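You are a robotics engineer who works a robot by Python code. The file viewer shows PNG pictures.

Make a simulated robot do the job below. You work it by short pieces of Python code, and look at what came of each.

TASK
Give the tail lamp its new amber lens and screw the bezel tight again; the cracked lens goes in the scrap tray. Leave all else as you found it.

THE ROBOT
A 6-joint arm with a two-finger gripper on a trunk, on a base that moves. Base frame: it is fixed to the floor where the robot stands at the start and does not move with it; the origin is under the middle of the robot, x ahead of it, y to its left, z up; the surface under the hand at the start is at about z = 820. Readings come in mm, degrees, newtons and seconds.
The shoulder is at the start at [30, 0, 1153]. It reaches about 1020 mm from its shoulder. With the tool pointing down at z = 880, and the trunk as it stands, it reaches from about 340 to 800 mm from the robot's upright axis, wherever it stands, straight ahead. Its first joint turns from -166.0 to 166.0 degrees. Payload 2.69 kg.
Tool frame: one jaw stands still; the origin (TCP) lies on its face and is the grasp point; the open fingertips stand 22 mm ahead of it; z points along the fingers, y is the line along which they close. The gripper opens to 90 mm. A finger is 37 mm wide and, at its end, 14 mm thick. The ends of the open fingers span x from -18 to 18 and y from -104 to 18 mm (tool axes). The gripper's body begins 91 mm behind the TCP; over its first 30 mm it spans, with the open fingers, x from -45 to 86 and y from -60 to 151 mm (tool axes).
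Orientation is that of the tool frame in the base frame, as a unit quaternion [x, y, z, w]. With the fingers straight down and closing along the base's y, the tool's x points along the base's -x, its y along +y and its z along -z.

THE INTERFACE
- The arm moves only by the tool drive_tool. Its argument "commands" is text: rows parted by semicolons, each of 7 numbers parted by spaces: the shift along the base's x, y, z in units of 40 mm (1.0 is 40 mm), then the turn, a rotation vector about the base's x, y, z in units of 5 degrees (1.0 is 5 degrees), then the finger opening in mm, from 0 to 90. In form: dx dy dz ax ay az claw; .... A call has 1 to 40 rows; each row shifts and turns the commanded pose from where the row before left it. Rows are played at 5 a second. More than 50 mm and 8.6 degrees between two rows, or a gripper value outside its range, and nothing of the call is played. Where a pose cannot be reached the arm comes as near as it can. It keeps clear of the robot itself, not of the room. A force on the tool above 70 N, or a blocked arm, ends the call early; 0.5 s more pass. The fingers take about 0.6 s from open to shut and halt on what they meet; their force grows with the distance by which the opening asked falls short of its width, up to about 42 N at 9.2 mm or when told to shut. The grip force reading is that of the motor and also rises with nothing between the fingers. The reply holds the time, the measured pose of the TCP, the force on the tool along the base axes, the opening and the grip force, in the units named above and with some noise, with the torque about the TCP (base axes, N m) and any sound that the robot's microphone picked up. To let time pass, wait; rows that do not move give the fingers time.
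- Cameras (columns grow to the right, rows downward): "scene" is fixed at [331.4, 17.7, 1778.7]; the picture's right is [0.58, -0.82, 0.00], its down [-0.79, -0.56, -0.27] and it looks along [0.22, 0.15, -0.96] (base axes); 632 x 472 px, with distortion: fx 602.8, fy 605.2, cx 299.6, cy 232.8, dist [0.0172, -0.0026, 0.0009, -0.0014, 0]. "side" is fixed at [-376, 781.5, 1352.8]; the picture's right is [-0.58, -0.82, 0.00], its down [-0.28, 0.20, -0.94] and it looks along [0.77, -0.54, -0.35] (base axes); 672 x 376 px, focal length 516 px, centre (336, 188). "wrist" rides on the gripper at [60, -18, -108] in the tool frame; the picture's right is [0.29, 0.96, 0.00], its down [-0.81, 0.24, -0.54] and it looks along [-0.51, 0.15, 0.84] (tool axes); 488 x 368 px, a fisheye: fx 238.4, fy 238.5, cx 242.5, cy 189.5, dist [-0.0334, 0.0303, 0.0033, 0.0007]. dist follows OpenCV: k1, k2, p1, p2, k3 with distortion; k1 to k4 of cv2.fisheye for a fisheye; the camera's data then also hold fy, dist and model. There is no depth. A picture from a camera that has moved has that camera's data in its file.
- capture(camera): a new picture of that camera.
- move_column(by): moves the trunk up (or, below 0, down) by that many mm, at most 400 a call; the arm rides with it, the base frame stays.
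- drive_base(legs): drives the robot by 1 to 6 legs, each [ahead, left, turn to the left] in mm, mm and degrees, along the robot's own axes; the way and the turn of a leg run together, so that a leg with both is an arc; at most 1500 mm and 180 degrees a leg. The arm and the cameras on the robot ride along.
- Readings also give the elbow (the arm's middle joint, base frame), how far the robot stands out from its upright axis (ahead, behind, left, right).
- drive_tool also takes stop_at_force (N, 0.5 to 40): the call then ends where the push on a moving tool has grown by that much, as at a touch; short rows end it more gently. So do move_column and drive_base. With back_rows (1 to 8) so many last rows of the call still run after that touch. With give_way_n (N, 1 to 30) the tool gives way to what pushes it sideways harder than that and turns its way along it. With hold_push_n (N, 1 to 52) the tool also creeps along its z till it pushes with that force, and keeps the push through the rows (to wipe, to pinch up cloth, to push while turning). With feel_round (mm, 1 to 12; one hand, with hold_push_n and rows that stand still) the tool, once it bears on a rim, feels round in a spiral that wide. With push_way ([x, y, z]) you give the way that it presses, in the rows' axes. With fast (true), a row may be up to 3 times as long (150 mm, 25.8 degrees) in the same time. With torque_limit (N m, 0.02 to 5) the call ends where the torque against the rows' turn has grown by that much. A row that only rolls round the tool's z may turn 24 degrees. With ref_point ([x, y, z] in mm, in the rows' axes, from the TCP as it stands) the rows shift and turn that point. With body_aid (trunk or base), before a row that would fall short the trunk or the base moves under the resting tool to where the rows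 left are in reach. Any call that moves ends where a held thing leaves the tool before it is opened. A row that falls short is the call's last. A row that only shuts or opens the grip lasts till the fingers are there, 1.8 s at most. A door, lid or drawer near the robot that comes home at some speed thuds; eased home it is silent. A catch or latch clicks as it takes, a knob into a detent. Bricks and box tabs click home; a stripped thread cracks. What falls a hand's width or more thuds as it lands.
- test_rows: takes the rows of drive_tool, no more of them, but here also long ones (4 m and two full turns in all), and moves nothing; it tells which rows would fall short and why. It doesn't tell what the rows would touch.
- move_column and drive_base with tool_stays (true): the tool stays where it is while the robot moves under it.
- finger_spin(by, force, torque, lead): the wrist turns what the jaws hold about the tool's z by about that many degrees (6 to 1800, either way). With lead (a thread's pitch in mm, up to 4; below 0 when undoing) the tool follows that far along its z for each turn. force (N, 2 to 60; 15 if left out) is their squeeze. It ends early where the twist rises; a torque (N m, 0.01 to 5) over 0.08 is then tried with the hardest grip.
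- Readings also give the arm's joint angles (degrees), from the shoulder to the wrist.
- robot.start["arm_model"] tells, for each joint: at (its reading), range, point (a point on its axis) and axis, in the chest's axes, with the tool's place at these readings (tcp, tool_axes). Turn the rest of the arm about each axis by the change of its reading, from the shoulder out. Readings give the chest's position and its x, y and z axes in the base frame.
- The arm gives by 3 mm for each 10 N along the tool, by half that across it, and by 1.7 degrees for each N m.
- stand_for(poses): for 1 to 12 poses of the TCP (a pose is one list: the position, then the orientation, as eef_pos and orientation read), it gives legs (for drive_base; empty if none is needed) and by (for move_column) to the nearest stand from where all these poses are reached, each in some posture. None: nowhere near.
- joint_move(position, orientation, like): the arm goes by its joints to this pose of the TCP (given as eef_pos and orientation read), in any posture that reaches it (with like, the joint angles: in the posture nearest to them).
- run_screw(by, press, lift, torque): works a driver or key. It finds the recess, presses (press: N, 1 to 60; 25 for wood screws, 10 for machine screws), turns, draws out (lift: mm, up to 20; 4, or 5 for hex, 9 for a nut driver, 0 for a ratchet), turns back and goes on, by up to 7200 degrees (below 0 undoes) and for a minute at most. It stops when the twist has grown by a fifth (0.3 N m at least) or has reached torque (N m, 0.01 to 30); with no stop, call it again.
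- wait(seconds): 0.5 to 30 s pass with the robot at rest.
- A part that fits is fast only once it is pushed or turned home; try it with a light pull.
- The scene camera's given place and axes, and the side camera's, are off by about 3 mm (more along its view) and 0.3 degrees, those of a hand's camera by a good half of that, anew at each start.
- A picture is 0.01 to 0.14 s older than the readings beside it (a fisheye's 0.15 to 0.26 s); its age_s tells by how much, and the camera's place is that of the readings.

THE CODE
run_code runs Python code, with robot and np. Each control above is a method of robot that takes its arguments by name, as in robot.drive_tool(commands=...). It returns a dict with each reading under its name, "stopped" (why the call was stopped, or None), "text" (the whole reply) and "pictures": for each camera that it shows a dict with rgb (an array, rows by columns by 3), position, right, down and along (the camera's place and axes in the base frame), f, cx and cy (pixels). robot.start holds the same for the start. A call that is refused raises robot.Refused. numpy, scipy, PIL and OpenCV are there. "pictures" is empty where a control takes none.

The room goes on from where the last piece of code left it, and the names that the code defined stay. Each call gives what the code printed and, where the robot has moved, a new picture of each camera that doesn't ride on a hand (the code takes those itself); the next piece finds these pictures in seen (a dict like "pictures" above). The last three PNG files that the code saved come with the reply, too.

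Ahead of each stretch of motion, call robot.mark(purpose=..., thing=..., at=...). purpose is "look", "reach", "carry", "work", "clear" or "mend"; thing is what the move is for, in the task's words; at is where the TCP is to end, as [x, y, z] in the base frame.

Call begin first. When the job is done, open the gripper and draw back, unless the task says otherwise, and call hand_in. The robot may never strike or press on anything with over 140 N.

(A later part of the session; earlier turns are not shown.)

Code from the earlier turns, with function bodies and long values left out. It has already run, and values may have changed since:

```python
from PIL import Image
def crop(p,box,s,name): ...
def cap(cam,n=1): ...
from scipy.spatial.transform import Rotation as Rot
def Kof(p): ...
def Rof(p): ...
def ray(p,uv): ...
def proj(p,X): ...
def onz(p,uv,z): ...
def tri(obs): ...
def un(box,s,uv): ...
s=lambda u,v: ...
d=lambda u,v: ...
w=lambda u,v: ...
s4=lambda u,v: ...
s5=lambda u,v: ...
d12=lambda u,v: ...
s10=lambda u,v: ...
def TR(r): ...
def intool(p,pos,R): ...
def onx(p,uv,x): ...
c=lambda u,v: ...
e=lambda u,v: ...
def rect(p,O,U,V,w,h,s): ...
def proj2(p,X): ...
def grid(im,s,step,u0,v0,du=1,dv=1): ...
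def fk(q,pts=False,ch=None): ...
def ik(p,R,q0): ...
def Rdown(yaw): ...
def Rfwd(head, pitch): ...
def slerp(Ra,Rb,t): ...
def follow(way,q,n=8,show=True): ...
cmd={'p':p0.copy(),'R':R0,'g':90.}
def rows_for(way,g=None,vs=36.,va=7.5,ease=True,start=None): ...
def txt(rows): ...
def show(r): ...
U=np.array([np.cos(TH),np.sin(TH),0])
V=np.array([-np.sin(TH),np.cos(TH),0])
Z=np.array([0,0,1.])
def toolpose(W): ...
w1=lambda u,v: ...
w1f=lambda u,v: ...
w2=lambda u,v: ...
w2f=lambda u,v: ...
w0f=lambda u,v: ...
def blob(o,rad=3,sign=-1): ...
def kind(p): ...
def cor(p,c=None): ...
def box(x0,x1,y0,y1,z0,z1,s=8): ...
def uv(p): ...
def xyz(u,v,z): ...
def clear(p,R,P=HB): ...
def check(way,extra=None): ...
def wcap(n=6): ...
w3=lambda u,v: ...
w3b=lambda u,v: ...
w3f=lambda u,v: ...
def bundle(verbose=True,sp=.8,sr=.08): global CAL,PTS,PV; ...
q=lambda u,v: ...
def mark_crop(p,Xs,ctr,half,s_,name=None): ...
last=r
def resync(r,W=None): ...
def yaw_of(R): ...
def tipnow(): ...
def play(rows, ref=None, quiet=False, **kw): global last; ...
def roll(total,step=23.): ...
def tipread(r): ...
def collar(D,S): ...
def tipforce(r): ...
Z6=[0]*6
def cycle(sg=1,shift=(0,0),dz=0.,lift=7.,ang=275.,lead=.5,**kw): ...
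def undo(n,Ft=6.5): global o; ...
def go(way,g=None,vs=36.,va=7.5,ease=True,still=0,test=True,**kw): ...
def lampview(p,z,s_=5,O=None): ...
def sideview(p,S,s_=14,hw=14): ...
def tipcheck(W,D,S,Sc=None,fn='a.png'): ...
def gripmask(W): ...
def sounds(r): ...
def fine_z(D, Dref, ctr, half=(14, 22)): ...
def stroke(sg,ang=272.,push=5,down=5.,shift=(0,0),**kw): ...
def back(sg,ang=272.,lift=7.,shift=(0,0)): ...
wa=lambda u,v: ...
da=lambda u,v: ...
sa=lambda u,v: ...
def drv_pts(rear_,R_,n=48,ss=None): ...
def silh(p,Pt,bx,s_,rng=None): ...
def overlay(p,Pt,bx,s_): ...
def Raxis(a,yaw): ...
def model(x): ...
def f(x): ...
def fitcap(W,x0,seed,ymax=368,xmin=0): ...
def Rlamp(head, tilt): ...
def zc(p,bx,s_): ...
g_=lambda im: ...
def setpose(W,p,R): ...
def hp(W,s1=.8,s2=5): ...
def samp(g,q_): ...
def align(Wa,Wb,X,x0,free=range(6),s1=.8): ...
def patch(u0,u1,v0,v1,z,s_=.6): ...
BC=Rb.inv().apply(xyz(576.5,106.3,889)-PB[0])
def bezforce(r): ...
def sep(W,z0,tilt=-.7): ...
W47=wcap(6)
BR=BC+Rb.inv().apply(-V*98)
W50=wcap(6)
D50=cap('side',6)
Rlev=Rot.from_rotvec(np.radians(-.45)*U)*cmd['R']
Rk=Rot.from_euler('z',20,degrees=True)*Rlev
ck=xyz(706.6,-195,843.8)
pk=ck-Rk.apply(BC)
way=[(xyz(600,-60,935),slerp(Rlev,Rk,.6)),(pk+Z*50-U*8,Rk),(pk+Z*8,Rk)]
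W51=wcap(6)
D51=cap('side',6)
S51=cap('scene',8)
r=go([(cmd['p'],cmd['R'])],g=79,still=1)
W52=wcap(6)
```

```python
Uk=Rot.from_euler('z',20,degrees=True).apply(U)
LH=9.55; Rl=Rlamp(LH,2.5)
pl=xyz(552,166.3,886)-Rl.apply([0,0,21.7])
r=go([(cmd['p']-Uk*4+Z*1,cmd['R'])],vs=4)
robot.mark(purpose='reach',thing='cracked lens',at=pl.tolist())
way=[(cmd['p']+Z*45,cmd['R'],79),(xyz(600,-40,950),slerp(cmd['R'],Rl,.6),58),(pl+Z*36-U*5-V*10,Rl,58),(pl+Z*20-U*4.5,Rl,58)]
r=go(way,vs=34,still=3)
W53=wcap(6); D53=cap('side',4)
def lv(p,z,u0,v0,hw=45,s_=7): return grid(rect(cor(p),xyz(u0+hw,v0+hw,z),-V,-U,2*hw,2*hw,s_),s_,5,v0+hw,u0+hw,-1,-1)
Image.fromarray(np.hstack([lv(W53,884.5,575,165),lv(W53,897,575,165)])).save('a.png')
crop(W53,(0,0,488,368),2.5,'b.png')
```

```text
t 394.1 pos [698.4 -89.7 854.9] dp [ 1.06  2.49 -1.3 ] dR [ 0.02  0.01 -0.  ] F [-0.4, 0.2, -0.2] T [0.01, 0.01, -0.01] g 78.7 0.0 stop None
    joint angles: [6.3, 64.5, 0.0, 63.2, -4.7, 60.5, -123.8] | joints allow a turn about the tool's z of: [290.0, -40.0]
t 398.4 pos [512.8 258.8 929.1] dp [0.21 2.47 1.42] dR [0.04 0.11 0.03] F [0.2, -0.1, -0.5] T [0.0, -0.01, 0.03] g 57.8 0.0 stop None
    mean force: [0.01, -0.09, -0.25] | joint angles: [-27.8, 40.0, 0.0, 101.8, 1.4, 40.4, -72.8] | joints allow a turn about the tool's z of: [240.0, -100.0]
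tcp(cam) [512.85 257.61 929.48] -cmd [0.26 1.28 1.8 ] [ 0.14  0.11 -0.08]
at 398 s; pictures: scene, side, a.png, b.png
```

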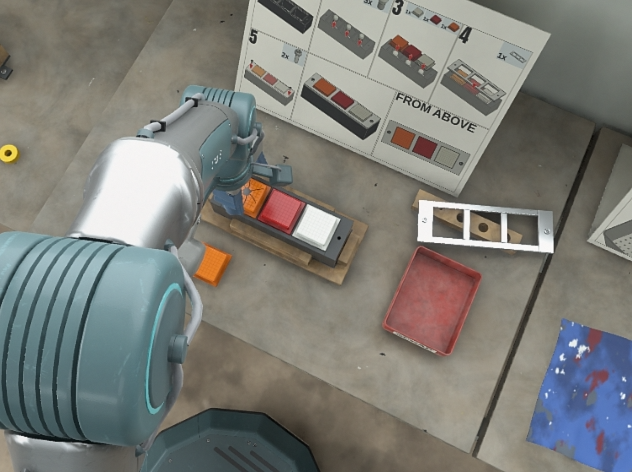

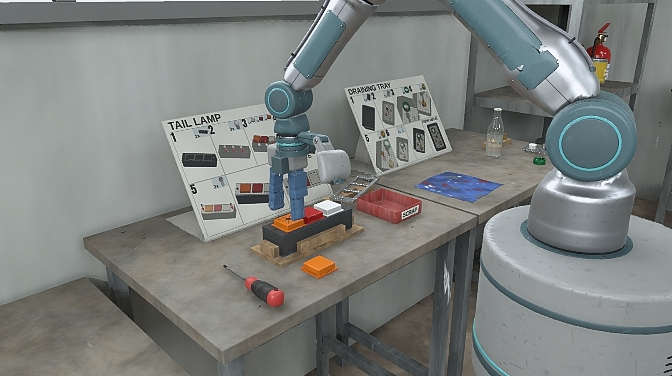

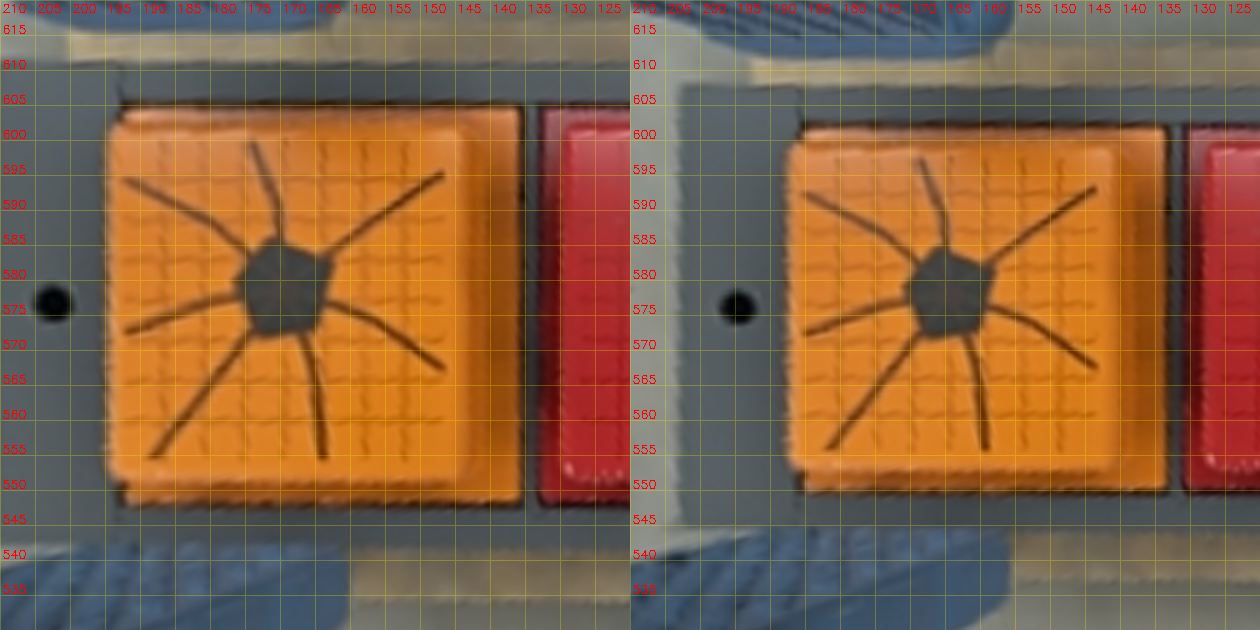

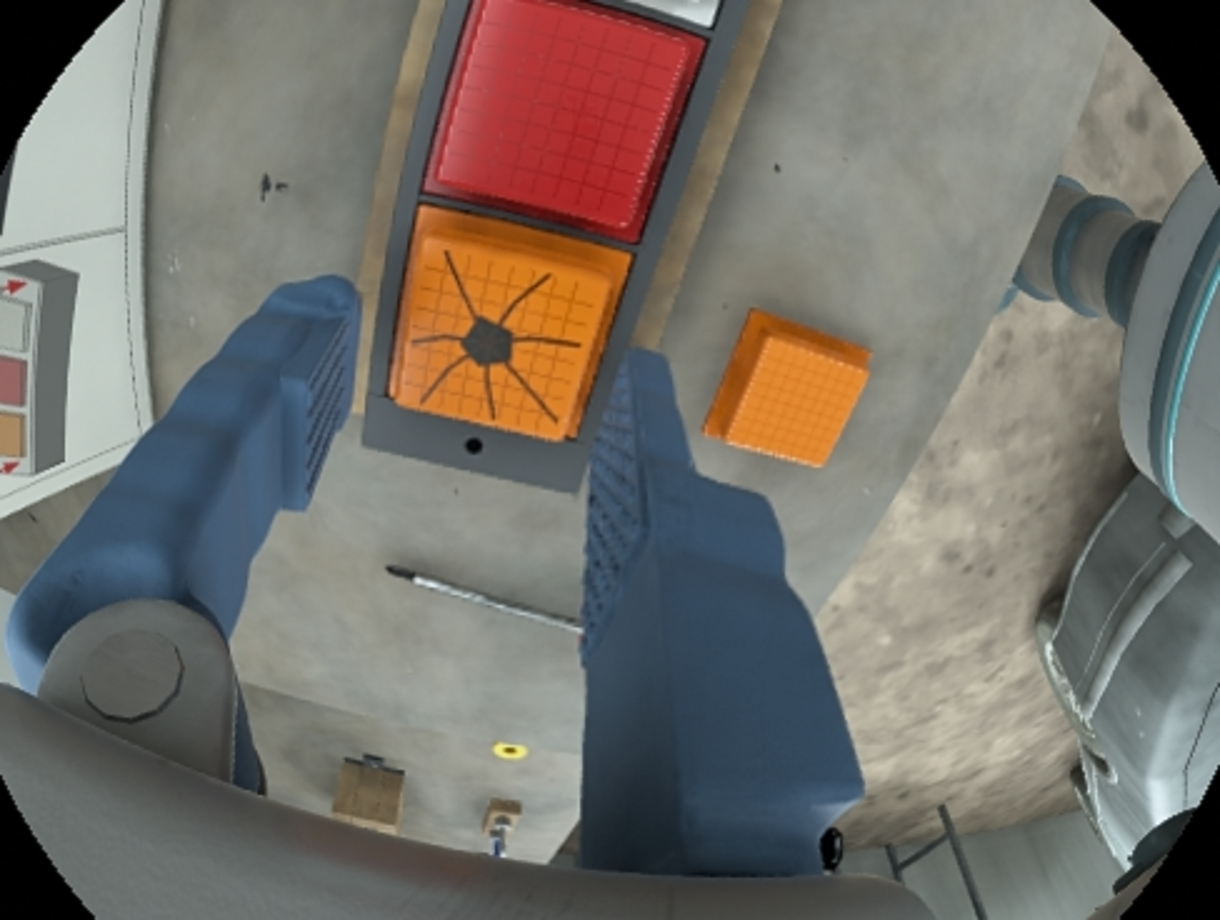

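```python
resync(last,W53)
pl=xyz(552.2,166,886)-Rl.apply([0,0,21.7])
r=go([(pl-U*3.5+Z*3,Rl)],vs=10)
r=go([(pl,Rl)],vs=2.4,ease=False,stop_at_force=4,still=1)
r=go([(cmd['p'],cmd['R'])],g=42,still=3)
W54=wcap(6); PL=(cmd['p'].copy(),cmd['R']); R54=last
robot.mark(purpose='carry',thing='cracked lens',at=xyz(530,-160,850).tolist())
r=go([(cmd['p']+Z*10,cmd['R'])],vs=2.5,ease=False,stop_at_force=5,still=2)
W55=wcap(4)
Image.fromarray(np.hstack([zc(W,(110,50,310,250),3.3) for W in (W54,W55)])).save('a.png')
crop(cap('side',4),(245,160,355,260),9,'b.png')
```

```text
t 399.4 pos [514.3 255.4 907.4] dp [ 0.48 -0.83 -3.28] dR [0.04 0.11 0.03] F [-0.1, -0.3, 0.7] T [-0.02, 0.01, -0.02] g 57.8 0.2 stop None
    joint angles: [-27.5, 42.0, 0.0, 102.0, 1.5, 38.2, -73.2] | joints allow a turn about the tool's z of: [240.0, -100.0]
t 400.2 pos [516.4 257.  905.6] dp [-0.87  0.18 -2.08] dR [0.04 0.11 0.03] F [0.1, 0.2, -0.4] T [0.01, 0.01, 0.01] g 57.8 0.2 stop None
    joint angles: [-27.4, 42.6, 0.0, 101.2, 1.5, 38.4, -73.2] | joints allow a turn about the tool's z of: [240.0, -100.0]
t 401.6 pos [518.4 256.7 904.9] dp [ 1.13 -0.12 -2.78] dR [ 0.04  0.11 -0.06] F [0.1, 1.2, -0.9] T [-0.03, -0.05, -0.01] g 46.8 21.2 stop None
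    mean force: [0.62, -0.08, 0.32] | joint angles: [-27.4, 42.7, 0.0, 101.1, 1.4, 38.5, -73.2] | joints allow a turn about the tool's z of: [240.0, -100.0]
tcp(cam) [518.37 256.99 906.09] -cmd [ 1.1   0.17 -1.59] [ 0.16  0.08 -0.15]
t 403.0 pos [515.9 256.  916.3] dp [-1.37 -0.82 -1.38] dR [ 0.04  0.11 -0.06] F [-0.2, -0.3, -0.4] T [-0.02, -0.02, -0.05] g 46.8 21.6 stop None
    mean force: [0.04, -0.11, -0.29] | joint angles: [-27.4, 41.6, 0.0, 101.2, 1.4, 39.6, -73.1] | joints allow a turn about the tool's z of: [240.0, -100.0]
tcp(cam) [516.12 255.74 917.21] -cmd [-1.15 -1.09 -0.47] [ 0.09  0.24 -0.1 ]
at 403 s; pictures: scene, side, a.png, b.png
```

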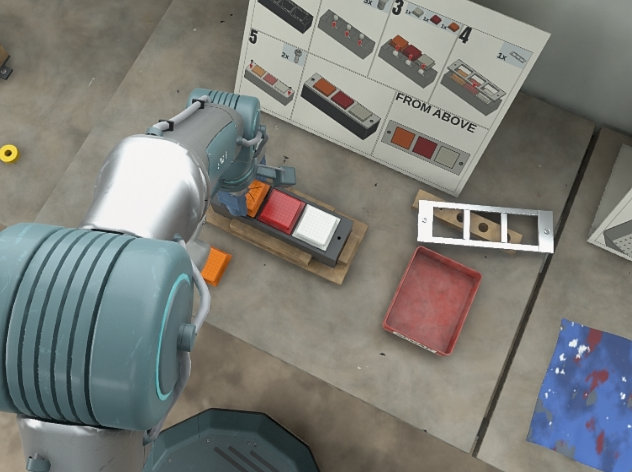

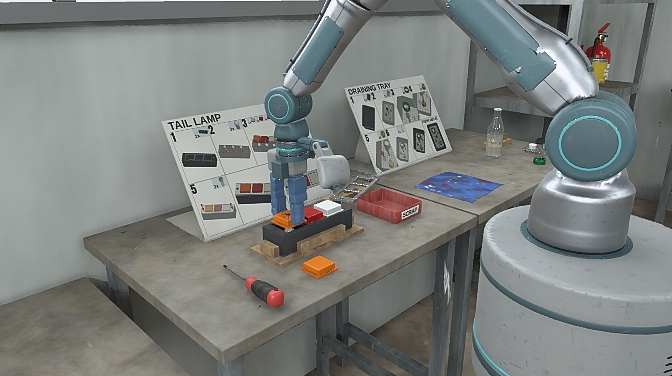

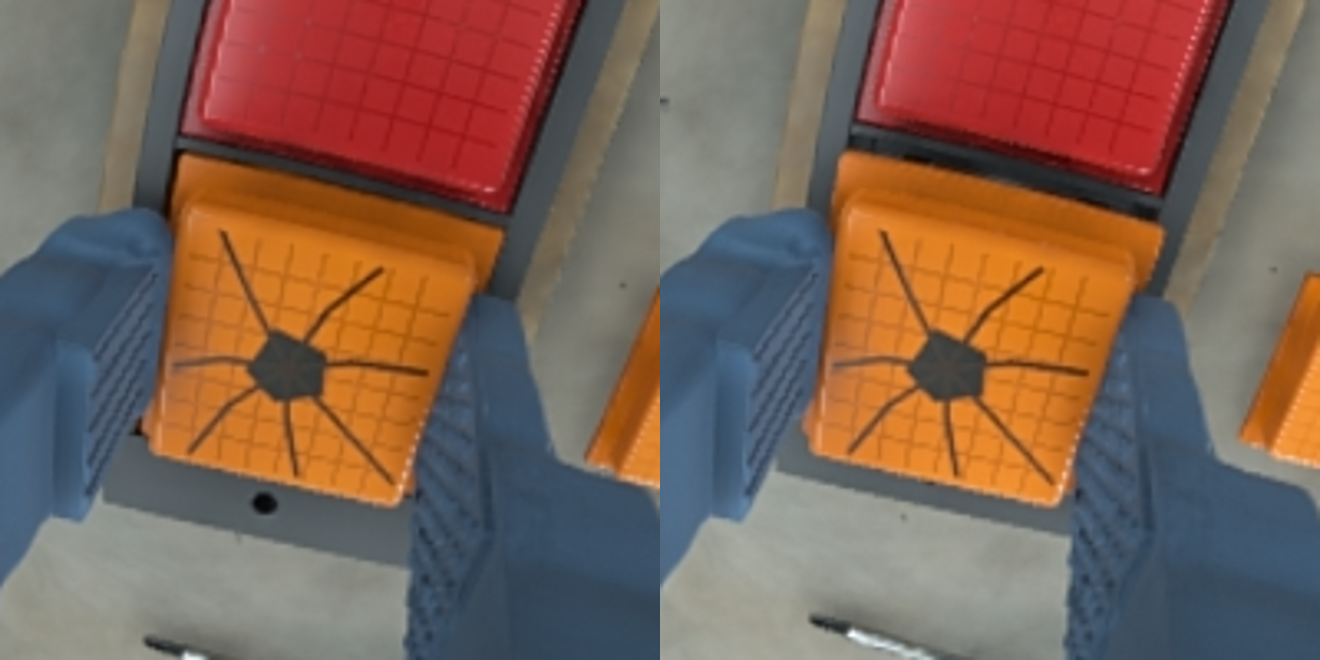

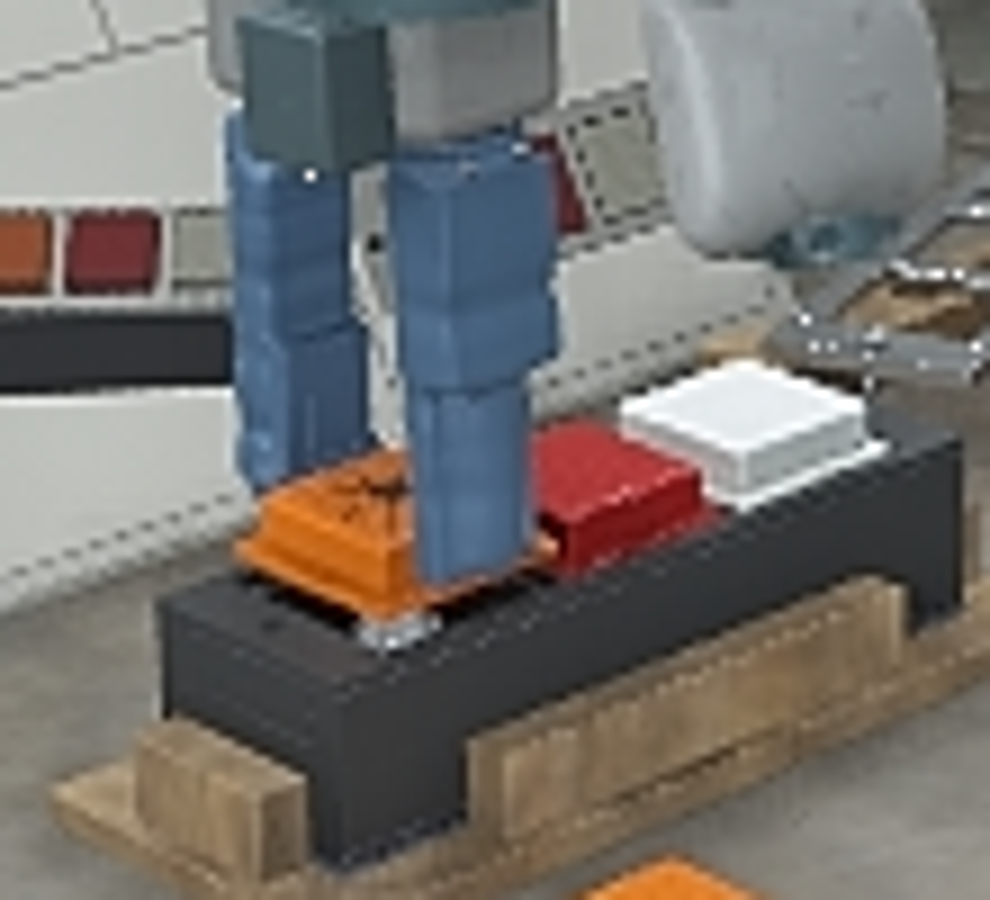

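```python
import inspect
S60=cap('scene',4); D60=cap('side',4); W60=wcap(4)
crop(S60,(0,0,632,472),2,'a.png'); crop(D60,(200,60,560,300),3.5,'b.png'); crop(W60,(0,0,488,368),2,'c.png')
print(xyz(530,-160,850), last['joint angles'])
```

```text
tcp(cam) [516.12 255.74 917.21] -cmd [-1.15 -1.09 -0.47] [ 0.09  0.24 -0.1 ]
[549.38 -68.41 850.  ] [-27.4, 41.6, 0.0, 101.2, 1.4, 39.6, -73.1]
at 403 s; pictures: a.png, b.png, c.png
```

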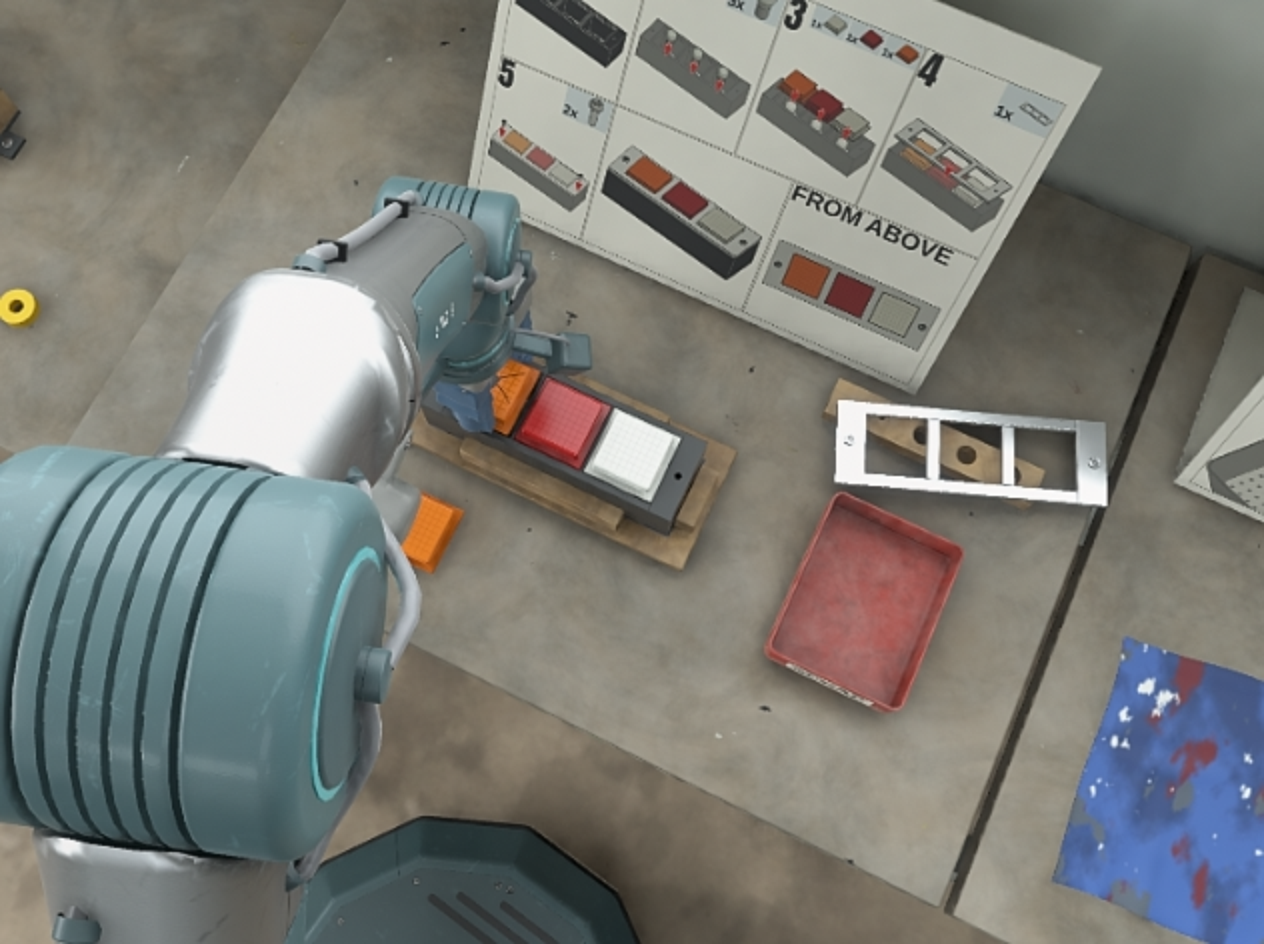

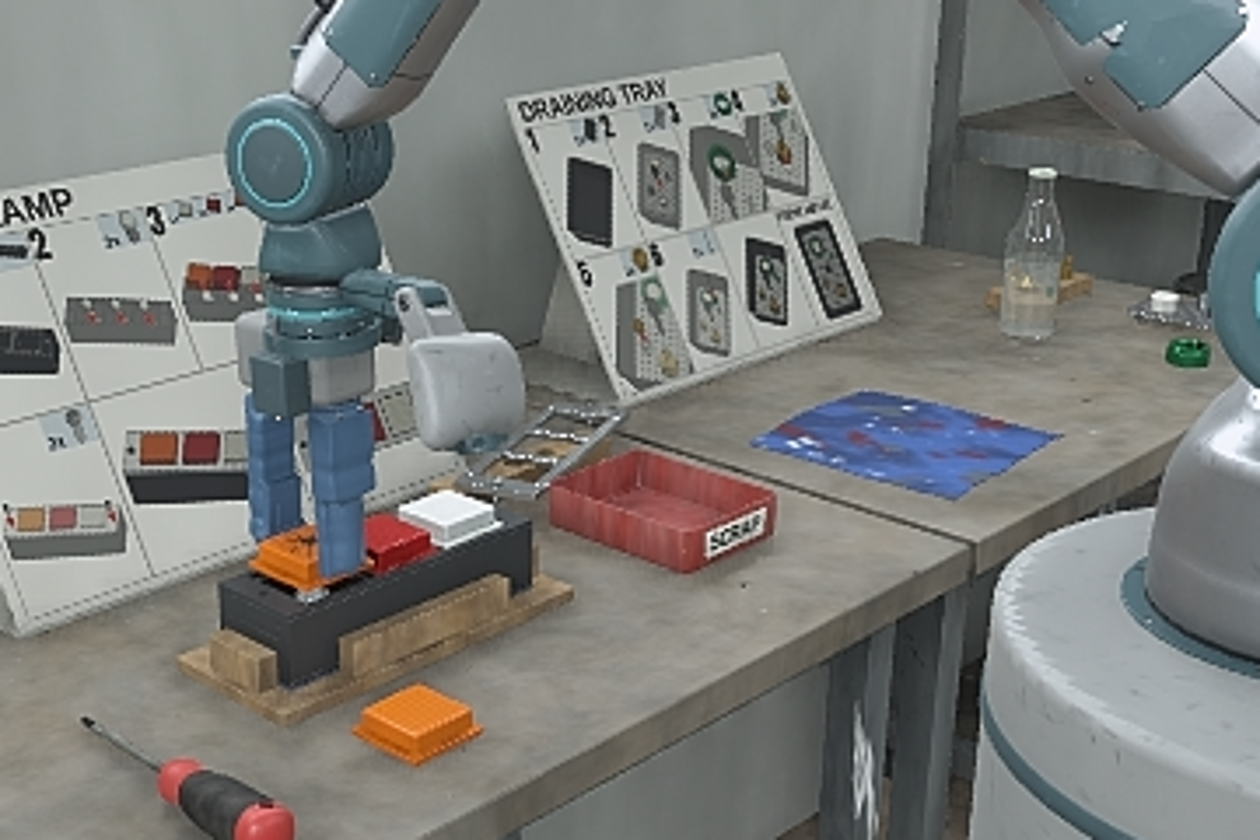

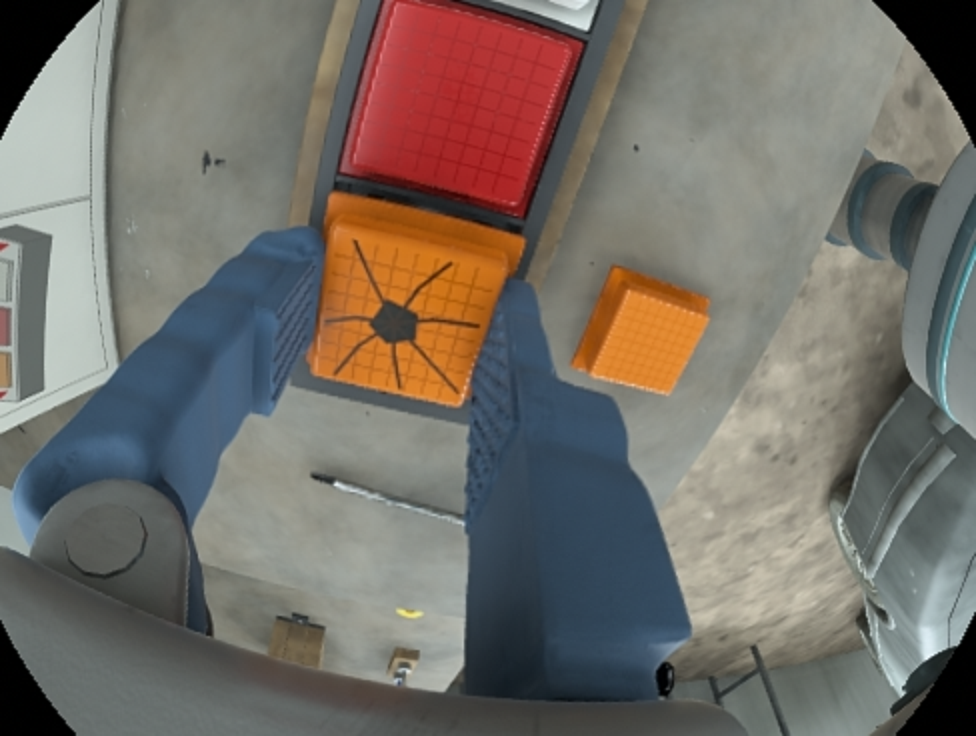

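```python
Rl=Rlamp(9.55,2.5)
pt=xyz(531,-160,857)
robot.mark(purpose="carry",thing="cracked lens",at=xyz(531,-160,848).round().tolist())
way=[(cmd['p']+Z*20,Rl),(xyz(540,120,952),Rl),(xyz(531,-100,945),Rl),(xyz(531,-150,920),Rl),(xyz(531,-160,885),Rl),(pt,Rl)]
check(way)
r=go(way,still=2)
W61=wcap(3); crop(W61,(0,0,488,368),2,'c.png')
```

```text
body {'table': 124, 'lamp': 106, 'fix': 126, 'newlens': 171, 'tray': 88, 'block': 135}
fingers {'table': 13, 'lamp': -5, 'fix': 38, 'newlens': 72, 'tray': -18, 'block': 79}
[517. 257. 938.] [-27.  40.   0. 100.   1.  42. -73.] min|q6| 40.0 q7 -73.0 -73.0
[512. 209. 952.] [-23.  36.   0. 105.   1.  41. -77.] min|q6| 41.0 q7 -77.0 -74.0
[540.  -9. 945.] [   1.   36.    0.  108.   -1.   39. -100.] min|q6| 39.0 q7 -100.0 -80.0
[549. -58. 920.] [   6.   39.    0.  106.   -1.   37. -105.] min|q6| 37.0 q7 -105.0 -100.0
[550. -68. 885.] [   7.   43.    0.  105.   -1.   34. -106.] min|q6| 34.0 q7 -106.0 -105.0
[550. -68. 857.] [   7.   47.    0.  105.   -1.   31. -106.] min|q6| 31.0 q7 -106.0 -106.0
t 406.9 pos [550.7 -66.4 854.2] dp [ 0.33  1.84 -2.8 ] dR [ 0.04  0.11 -0.06] F [0.3, -0.1, 0.2] T [-0.02, -0.02, 0.02] g 46.8 21.3 stop None
    mean force: [-0.05, 0.01, -0.36] | joint angles: [7.1, 46.1, 0.0, 105.6, -1.2, 30.7, -105.5] | joints allow a turn about the tool's z of: [270.0, -60.0]
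tcp(cam) [551.35 -67.12 855.3 ] -cmd [ 0.99  1.13 -1.7 ] [ 0.13  0.15 -0.07]
at 407 s; pictures: scene, side, c.png
```

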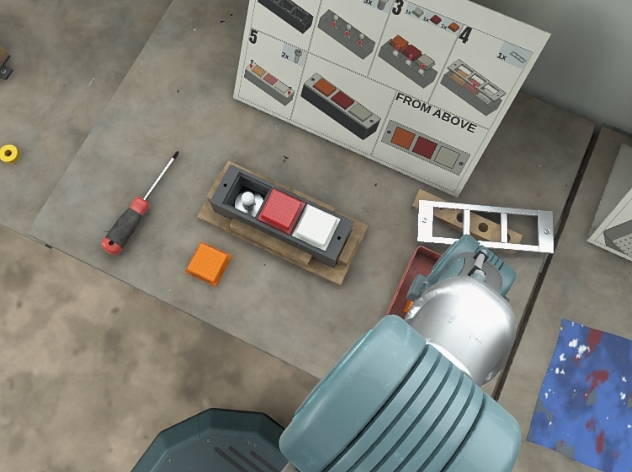

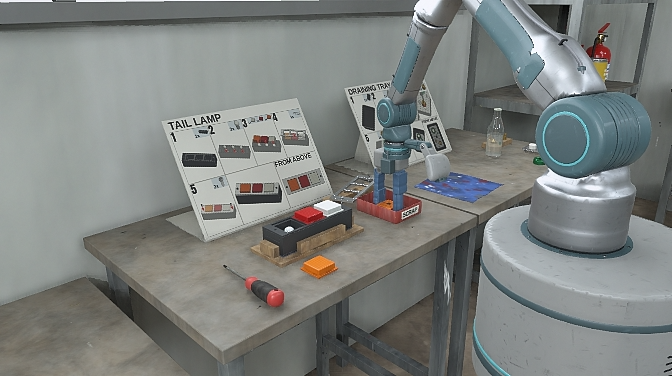

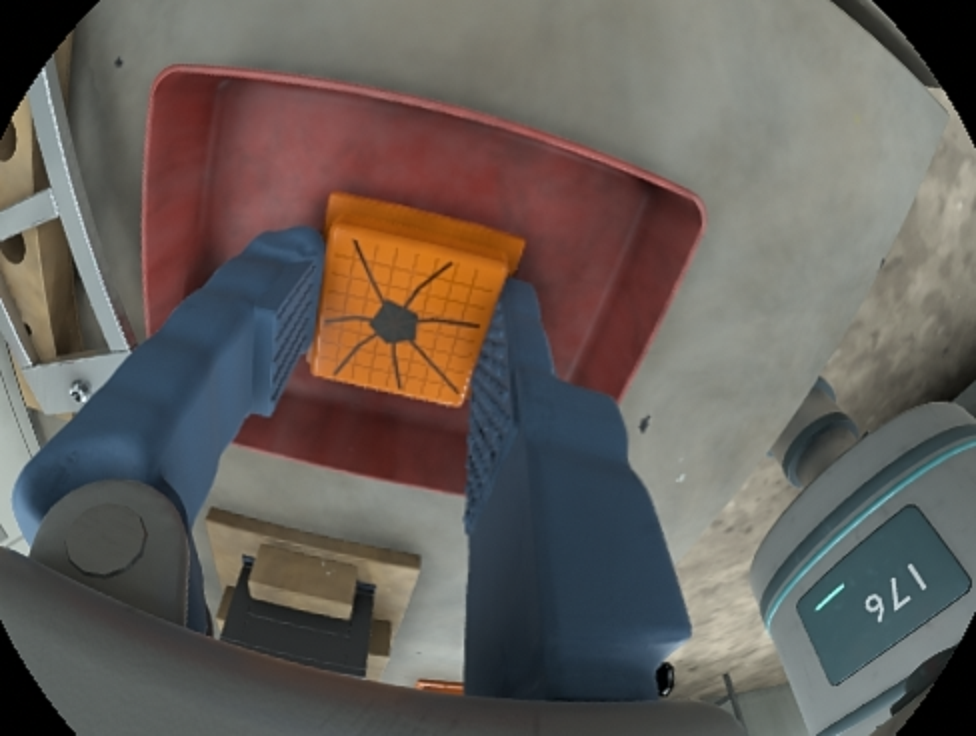

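```python
r=go([(cmd['p']-Z*14,Rl)],vs=2.5,ease=False,stop_at_force=2.5)
S62=cap('scene',8); D62=cap('side',6)
a=lv(S62,837.5,462,183); b=lv(W60,837.5,462,183)
Image.fromarray(np.hstack([a,b])).save('a.png')
Image.fromarray(lampview(S62,884.5)).save('b.png')
a=lv(S62,823,462,183); b=lv(W60,823,462,183)
Image.fromarray(np.hstack([a,b])).save('c.png')
```

```text
t 408.0 pos [549.8 -66.9 850.8] dp [-0.57  1.34  7.8 ] dR [ 0.04  0.11 -0.06] F [0.1, -0.8, 0.4] T [0.0, 0.02, 0.02] g 46.8 21.3 stop stopped in row 3: the force on the tool changed by as much as was asked; the commanded pose now lies on the row's line, as far along as the tool got
    joint angles: [7.1, 46.5, 0.0, 105.6, -1.3, 30.3, -105.5] | joints allow a turn about the tool's z of: [270.0, -60.0] | stopped in row 3: the force on the tool changed by as much as was asked; the commanded pose now lies on the row's line, as far along as the tool got
at 408 s; pictures: scene, side, a.png, b.png, c.png
```

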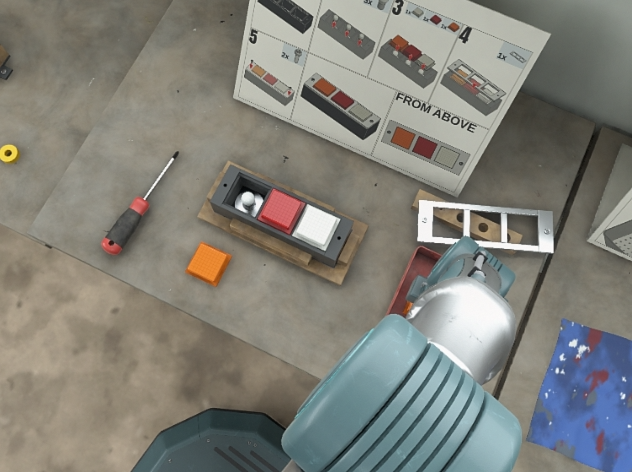

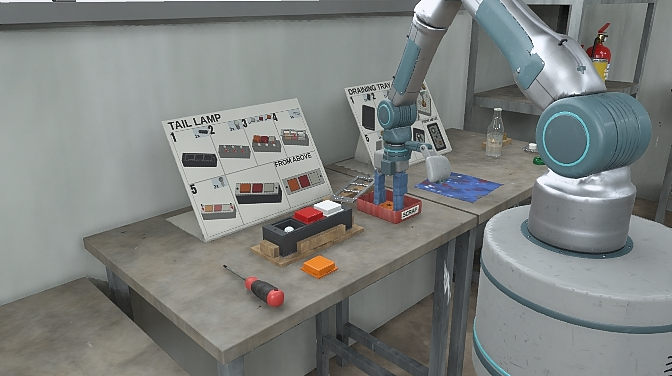

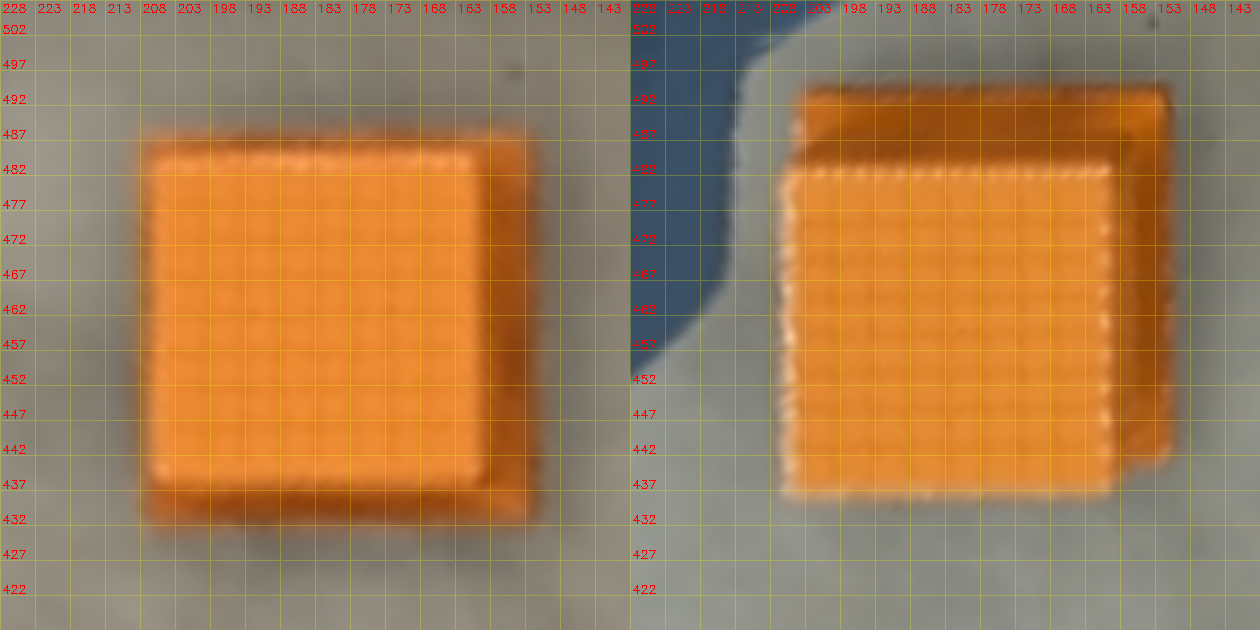

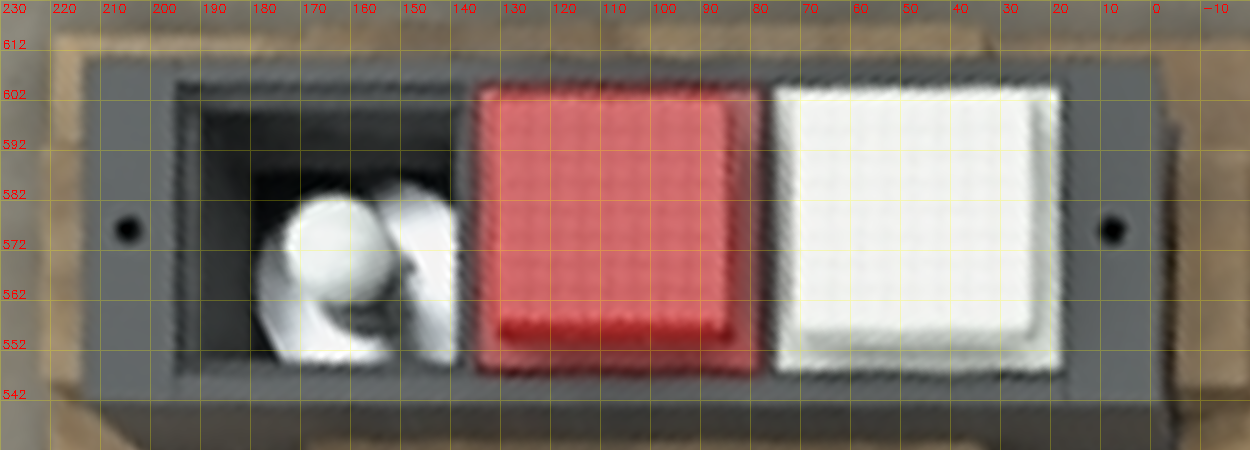

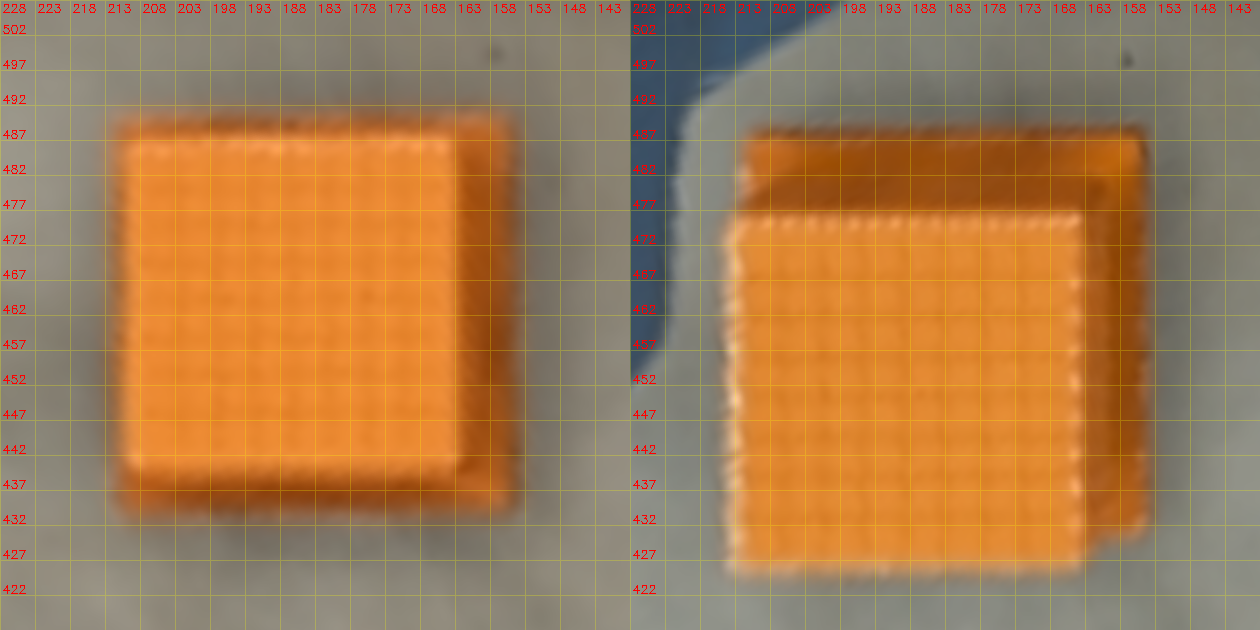

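```python
print(PL if not isinstance(PL,dict) else PL['p'])
cmd['R']=Rl
Rn=Rlamp(10.0,2.5)
pn=xyz(461-24-1.5,184,825.5)-Rn.apply([0,0,21.7]); print(pn,uv(pn))
robot.mark(purpose="clear",thing="cracked lens",at=(cmd['p']+Z*60).round().tolist())
r=go([(cmd['p']-U*1.5,Rl)],g=58,still=1)
p0=cmd['p'].copy()
r=go([(p0+Z*55,Rl)],g=58)
robot.mark(purpose="reach",thing="new amber lens",at=pn.round().tolist())
way=[(xyz(490,-110,925),Rl),(xyz(440,20,925),Rn),(xyz(436,160,905),Rn),(pn+Z*24,Rn)]
check(way)
r=go(way,g=58,still=3)
W63=wcap(6)
Image.fromarray(np.hstack([lv(W63,837.5,462,183),lv(W63,824,462,183)])).save('a.png'); crop(W63,(0,0,488,368),2,'c.png')
```

```text
(array([517.27, 256.82, 907.68]), Rotation.from_matrix(array([[ 0.17, -0.99, -0.04],
                            [-0.99, -0.17, -0.01],
                            [-0.  ,  0.04, -1.  ]])))
[399.2  254.91 847.18] [436.45 184.   847.18]
t 408.6 pos [548.2 -67.2 850.6] dp [-0.12 -0.05 -0.2 ] dR [ 0.2   0.12 -0.06] F [0.2, 0.7, -0.2] T [-0.01, -0.01, -0.01] g 57.6 0.1 stop None
    joint angles: [7.2, 46.5, 0.0, 105.8, -1.2, 30.2, -105.6] | joints allow a turn about the tool's z of: [270.0, -60.0]
t 409.6 pos [546.9 -68.9 906.6] dp [-1.42 -1.75  0.8 ] dR [ 0.04  0.11 -0.06] F [-0.7, -1.1, -0.2] T [0.0, -0.02, -0.01] g 57.6 0.0 stop None
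    joint angles: [7.3, 40.0, 0.0, 106.8, -1.1, 35.6, -105.9] | joints allow a turn about the tool's z of: [270.0, -60.0]
body {'table': 138, 'lamp': 69, 'fix': 104, 'newlens': 120, 'tray': 137, 'block': 176}
fingers {'table': 27, 'lamp': 7, 'fix': 7, 'newlens': 9, 'tray': 25, 'block': 90}
[502. -26. 925.] [   3.   34.    0.  115.   -1.   33. -102.] min|q6| 33.0 q7 -105.0 -102.0
[430.  94. 925.] [-13.  29.   0. 126.   0.  27. -87.] min|q6| 27.0 q7 -100.0 -87.0
[403. 231. 905.] [-31.  34.   0. 122.   2.  27. -71.] min|q6| 26.0 q7 -85.0 -71.0
[399. 255. 871.] [-34.  39.   0. 120.   3.  24. -68.] min|q6| 24.0 q7 -70.0 -68.0
t 413.2 pos [399.4 254.6 872.2] dp [ 0.2  -0.31  1.02] dR [ 0.04  0.11 -0.1 ] F [0.3, -0.7, -0.1] T [-0.03, 0.0, -0.01] g 57.6 0.0 stop None
    mean force: [-0.15, 0.37, -0.22] | joint angles: [-33.9, 38.3, 0.0, 120.4, 2.8, 23.5, -68.7] | joints allow a turn about the tool's z of: [240.0, -100.0]
tcp(cam) [401.3  255.62 873.83] -cmd [2.1  0.71 2.65] [ 0.04  0.18 -0.01]
at 413 s; pictures: scene, side, a.png, c.png
```

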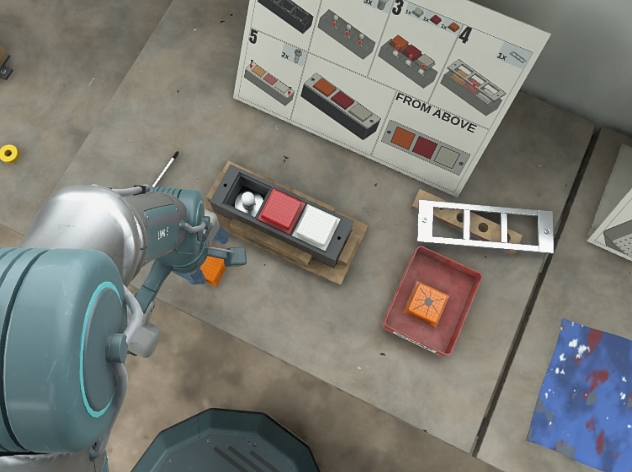

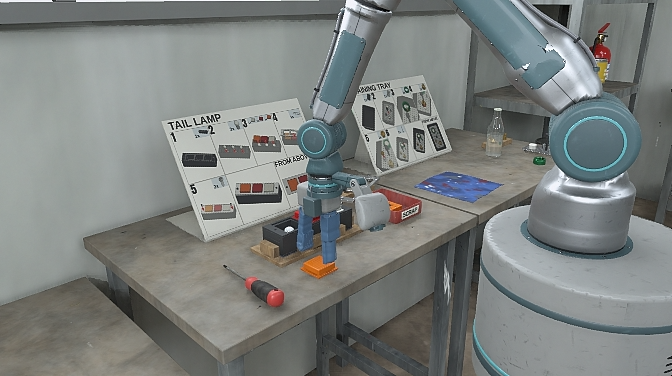

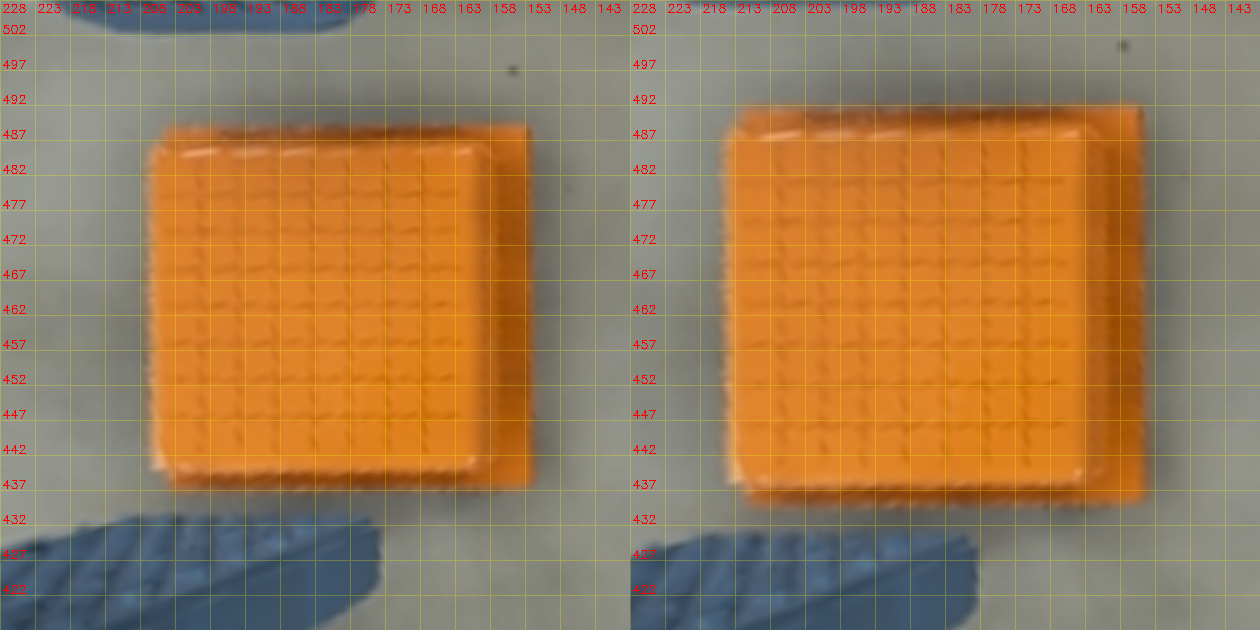

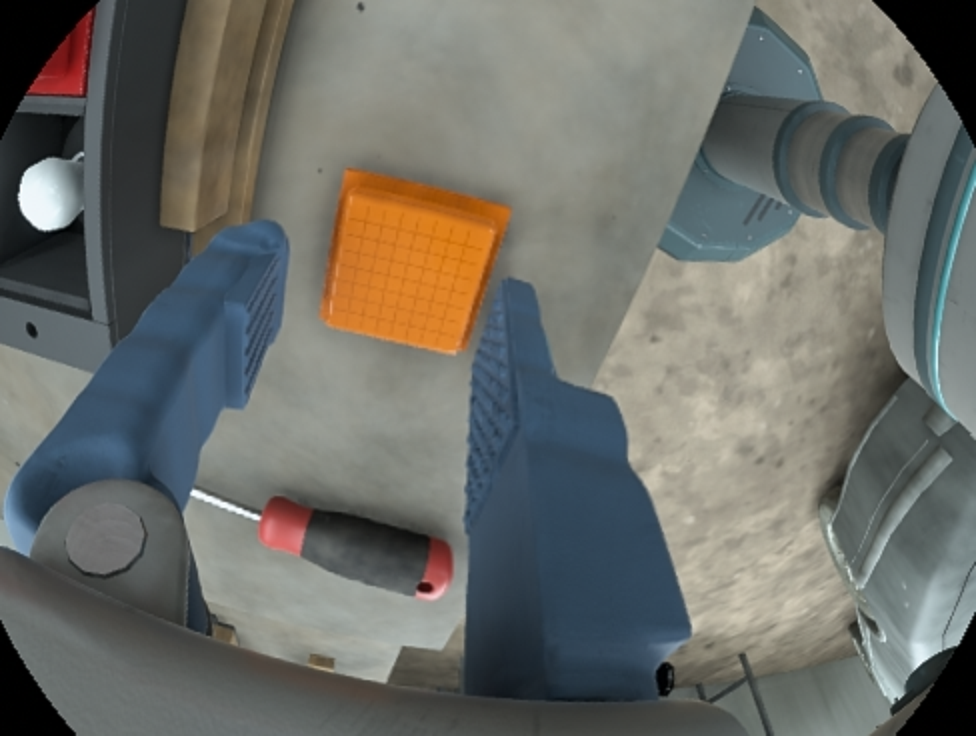

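```python
def hv(W,dz,s_=8):
    # level view in table axes relative to the picture's own TCP, plane dz below TCP
    tcp,R=toolpose(W)
    return grid(rect(cor(W),tcp+U*62+V*38-Z*dz,-V,-U,76,76,s_),s_,4,38,62,-1,-1)
Image.fromarray(np.hstack([hv(W54,22),hv(W63,48)])).save('a.png')
Image.fromarray(np.hstack([hv(W54,9),hv(W63,35)])).save('b.png')
```

```text
at 413 s; pictures: a.png, b.png
```

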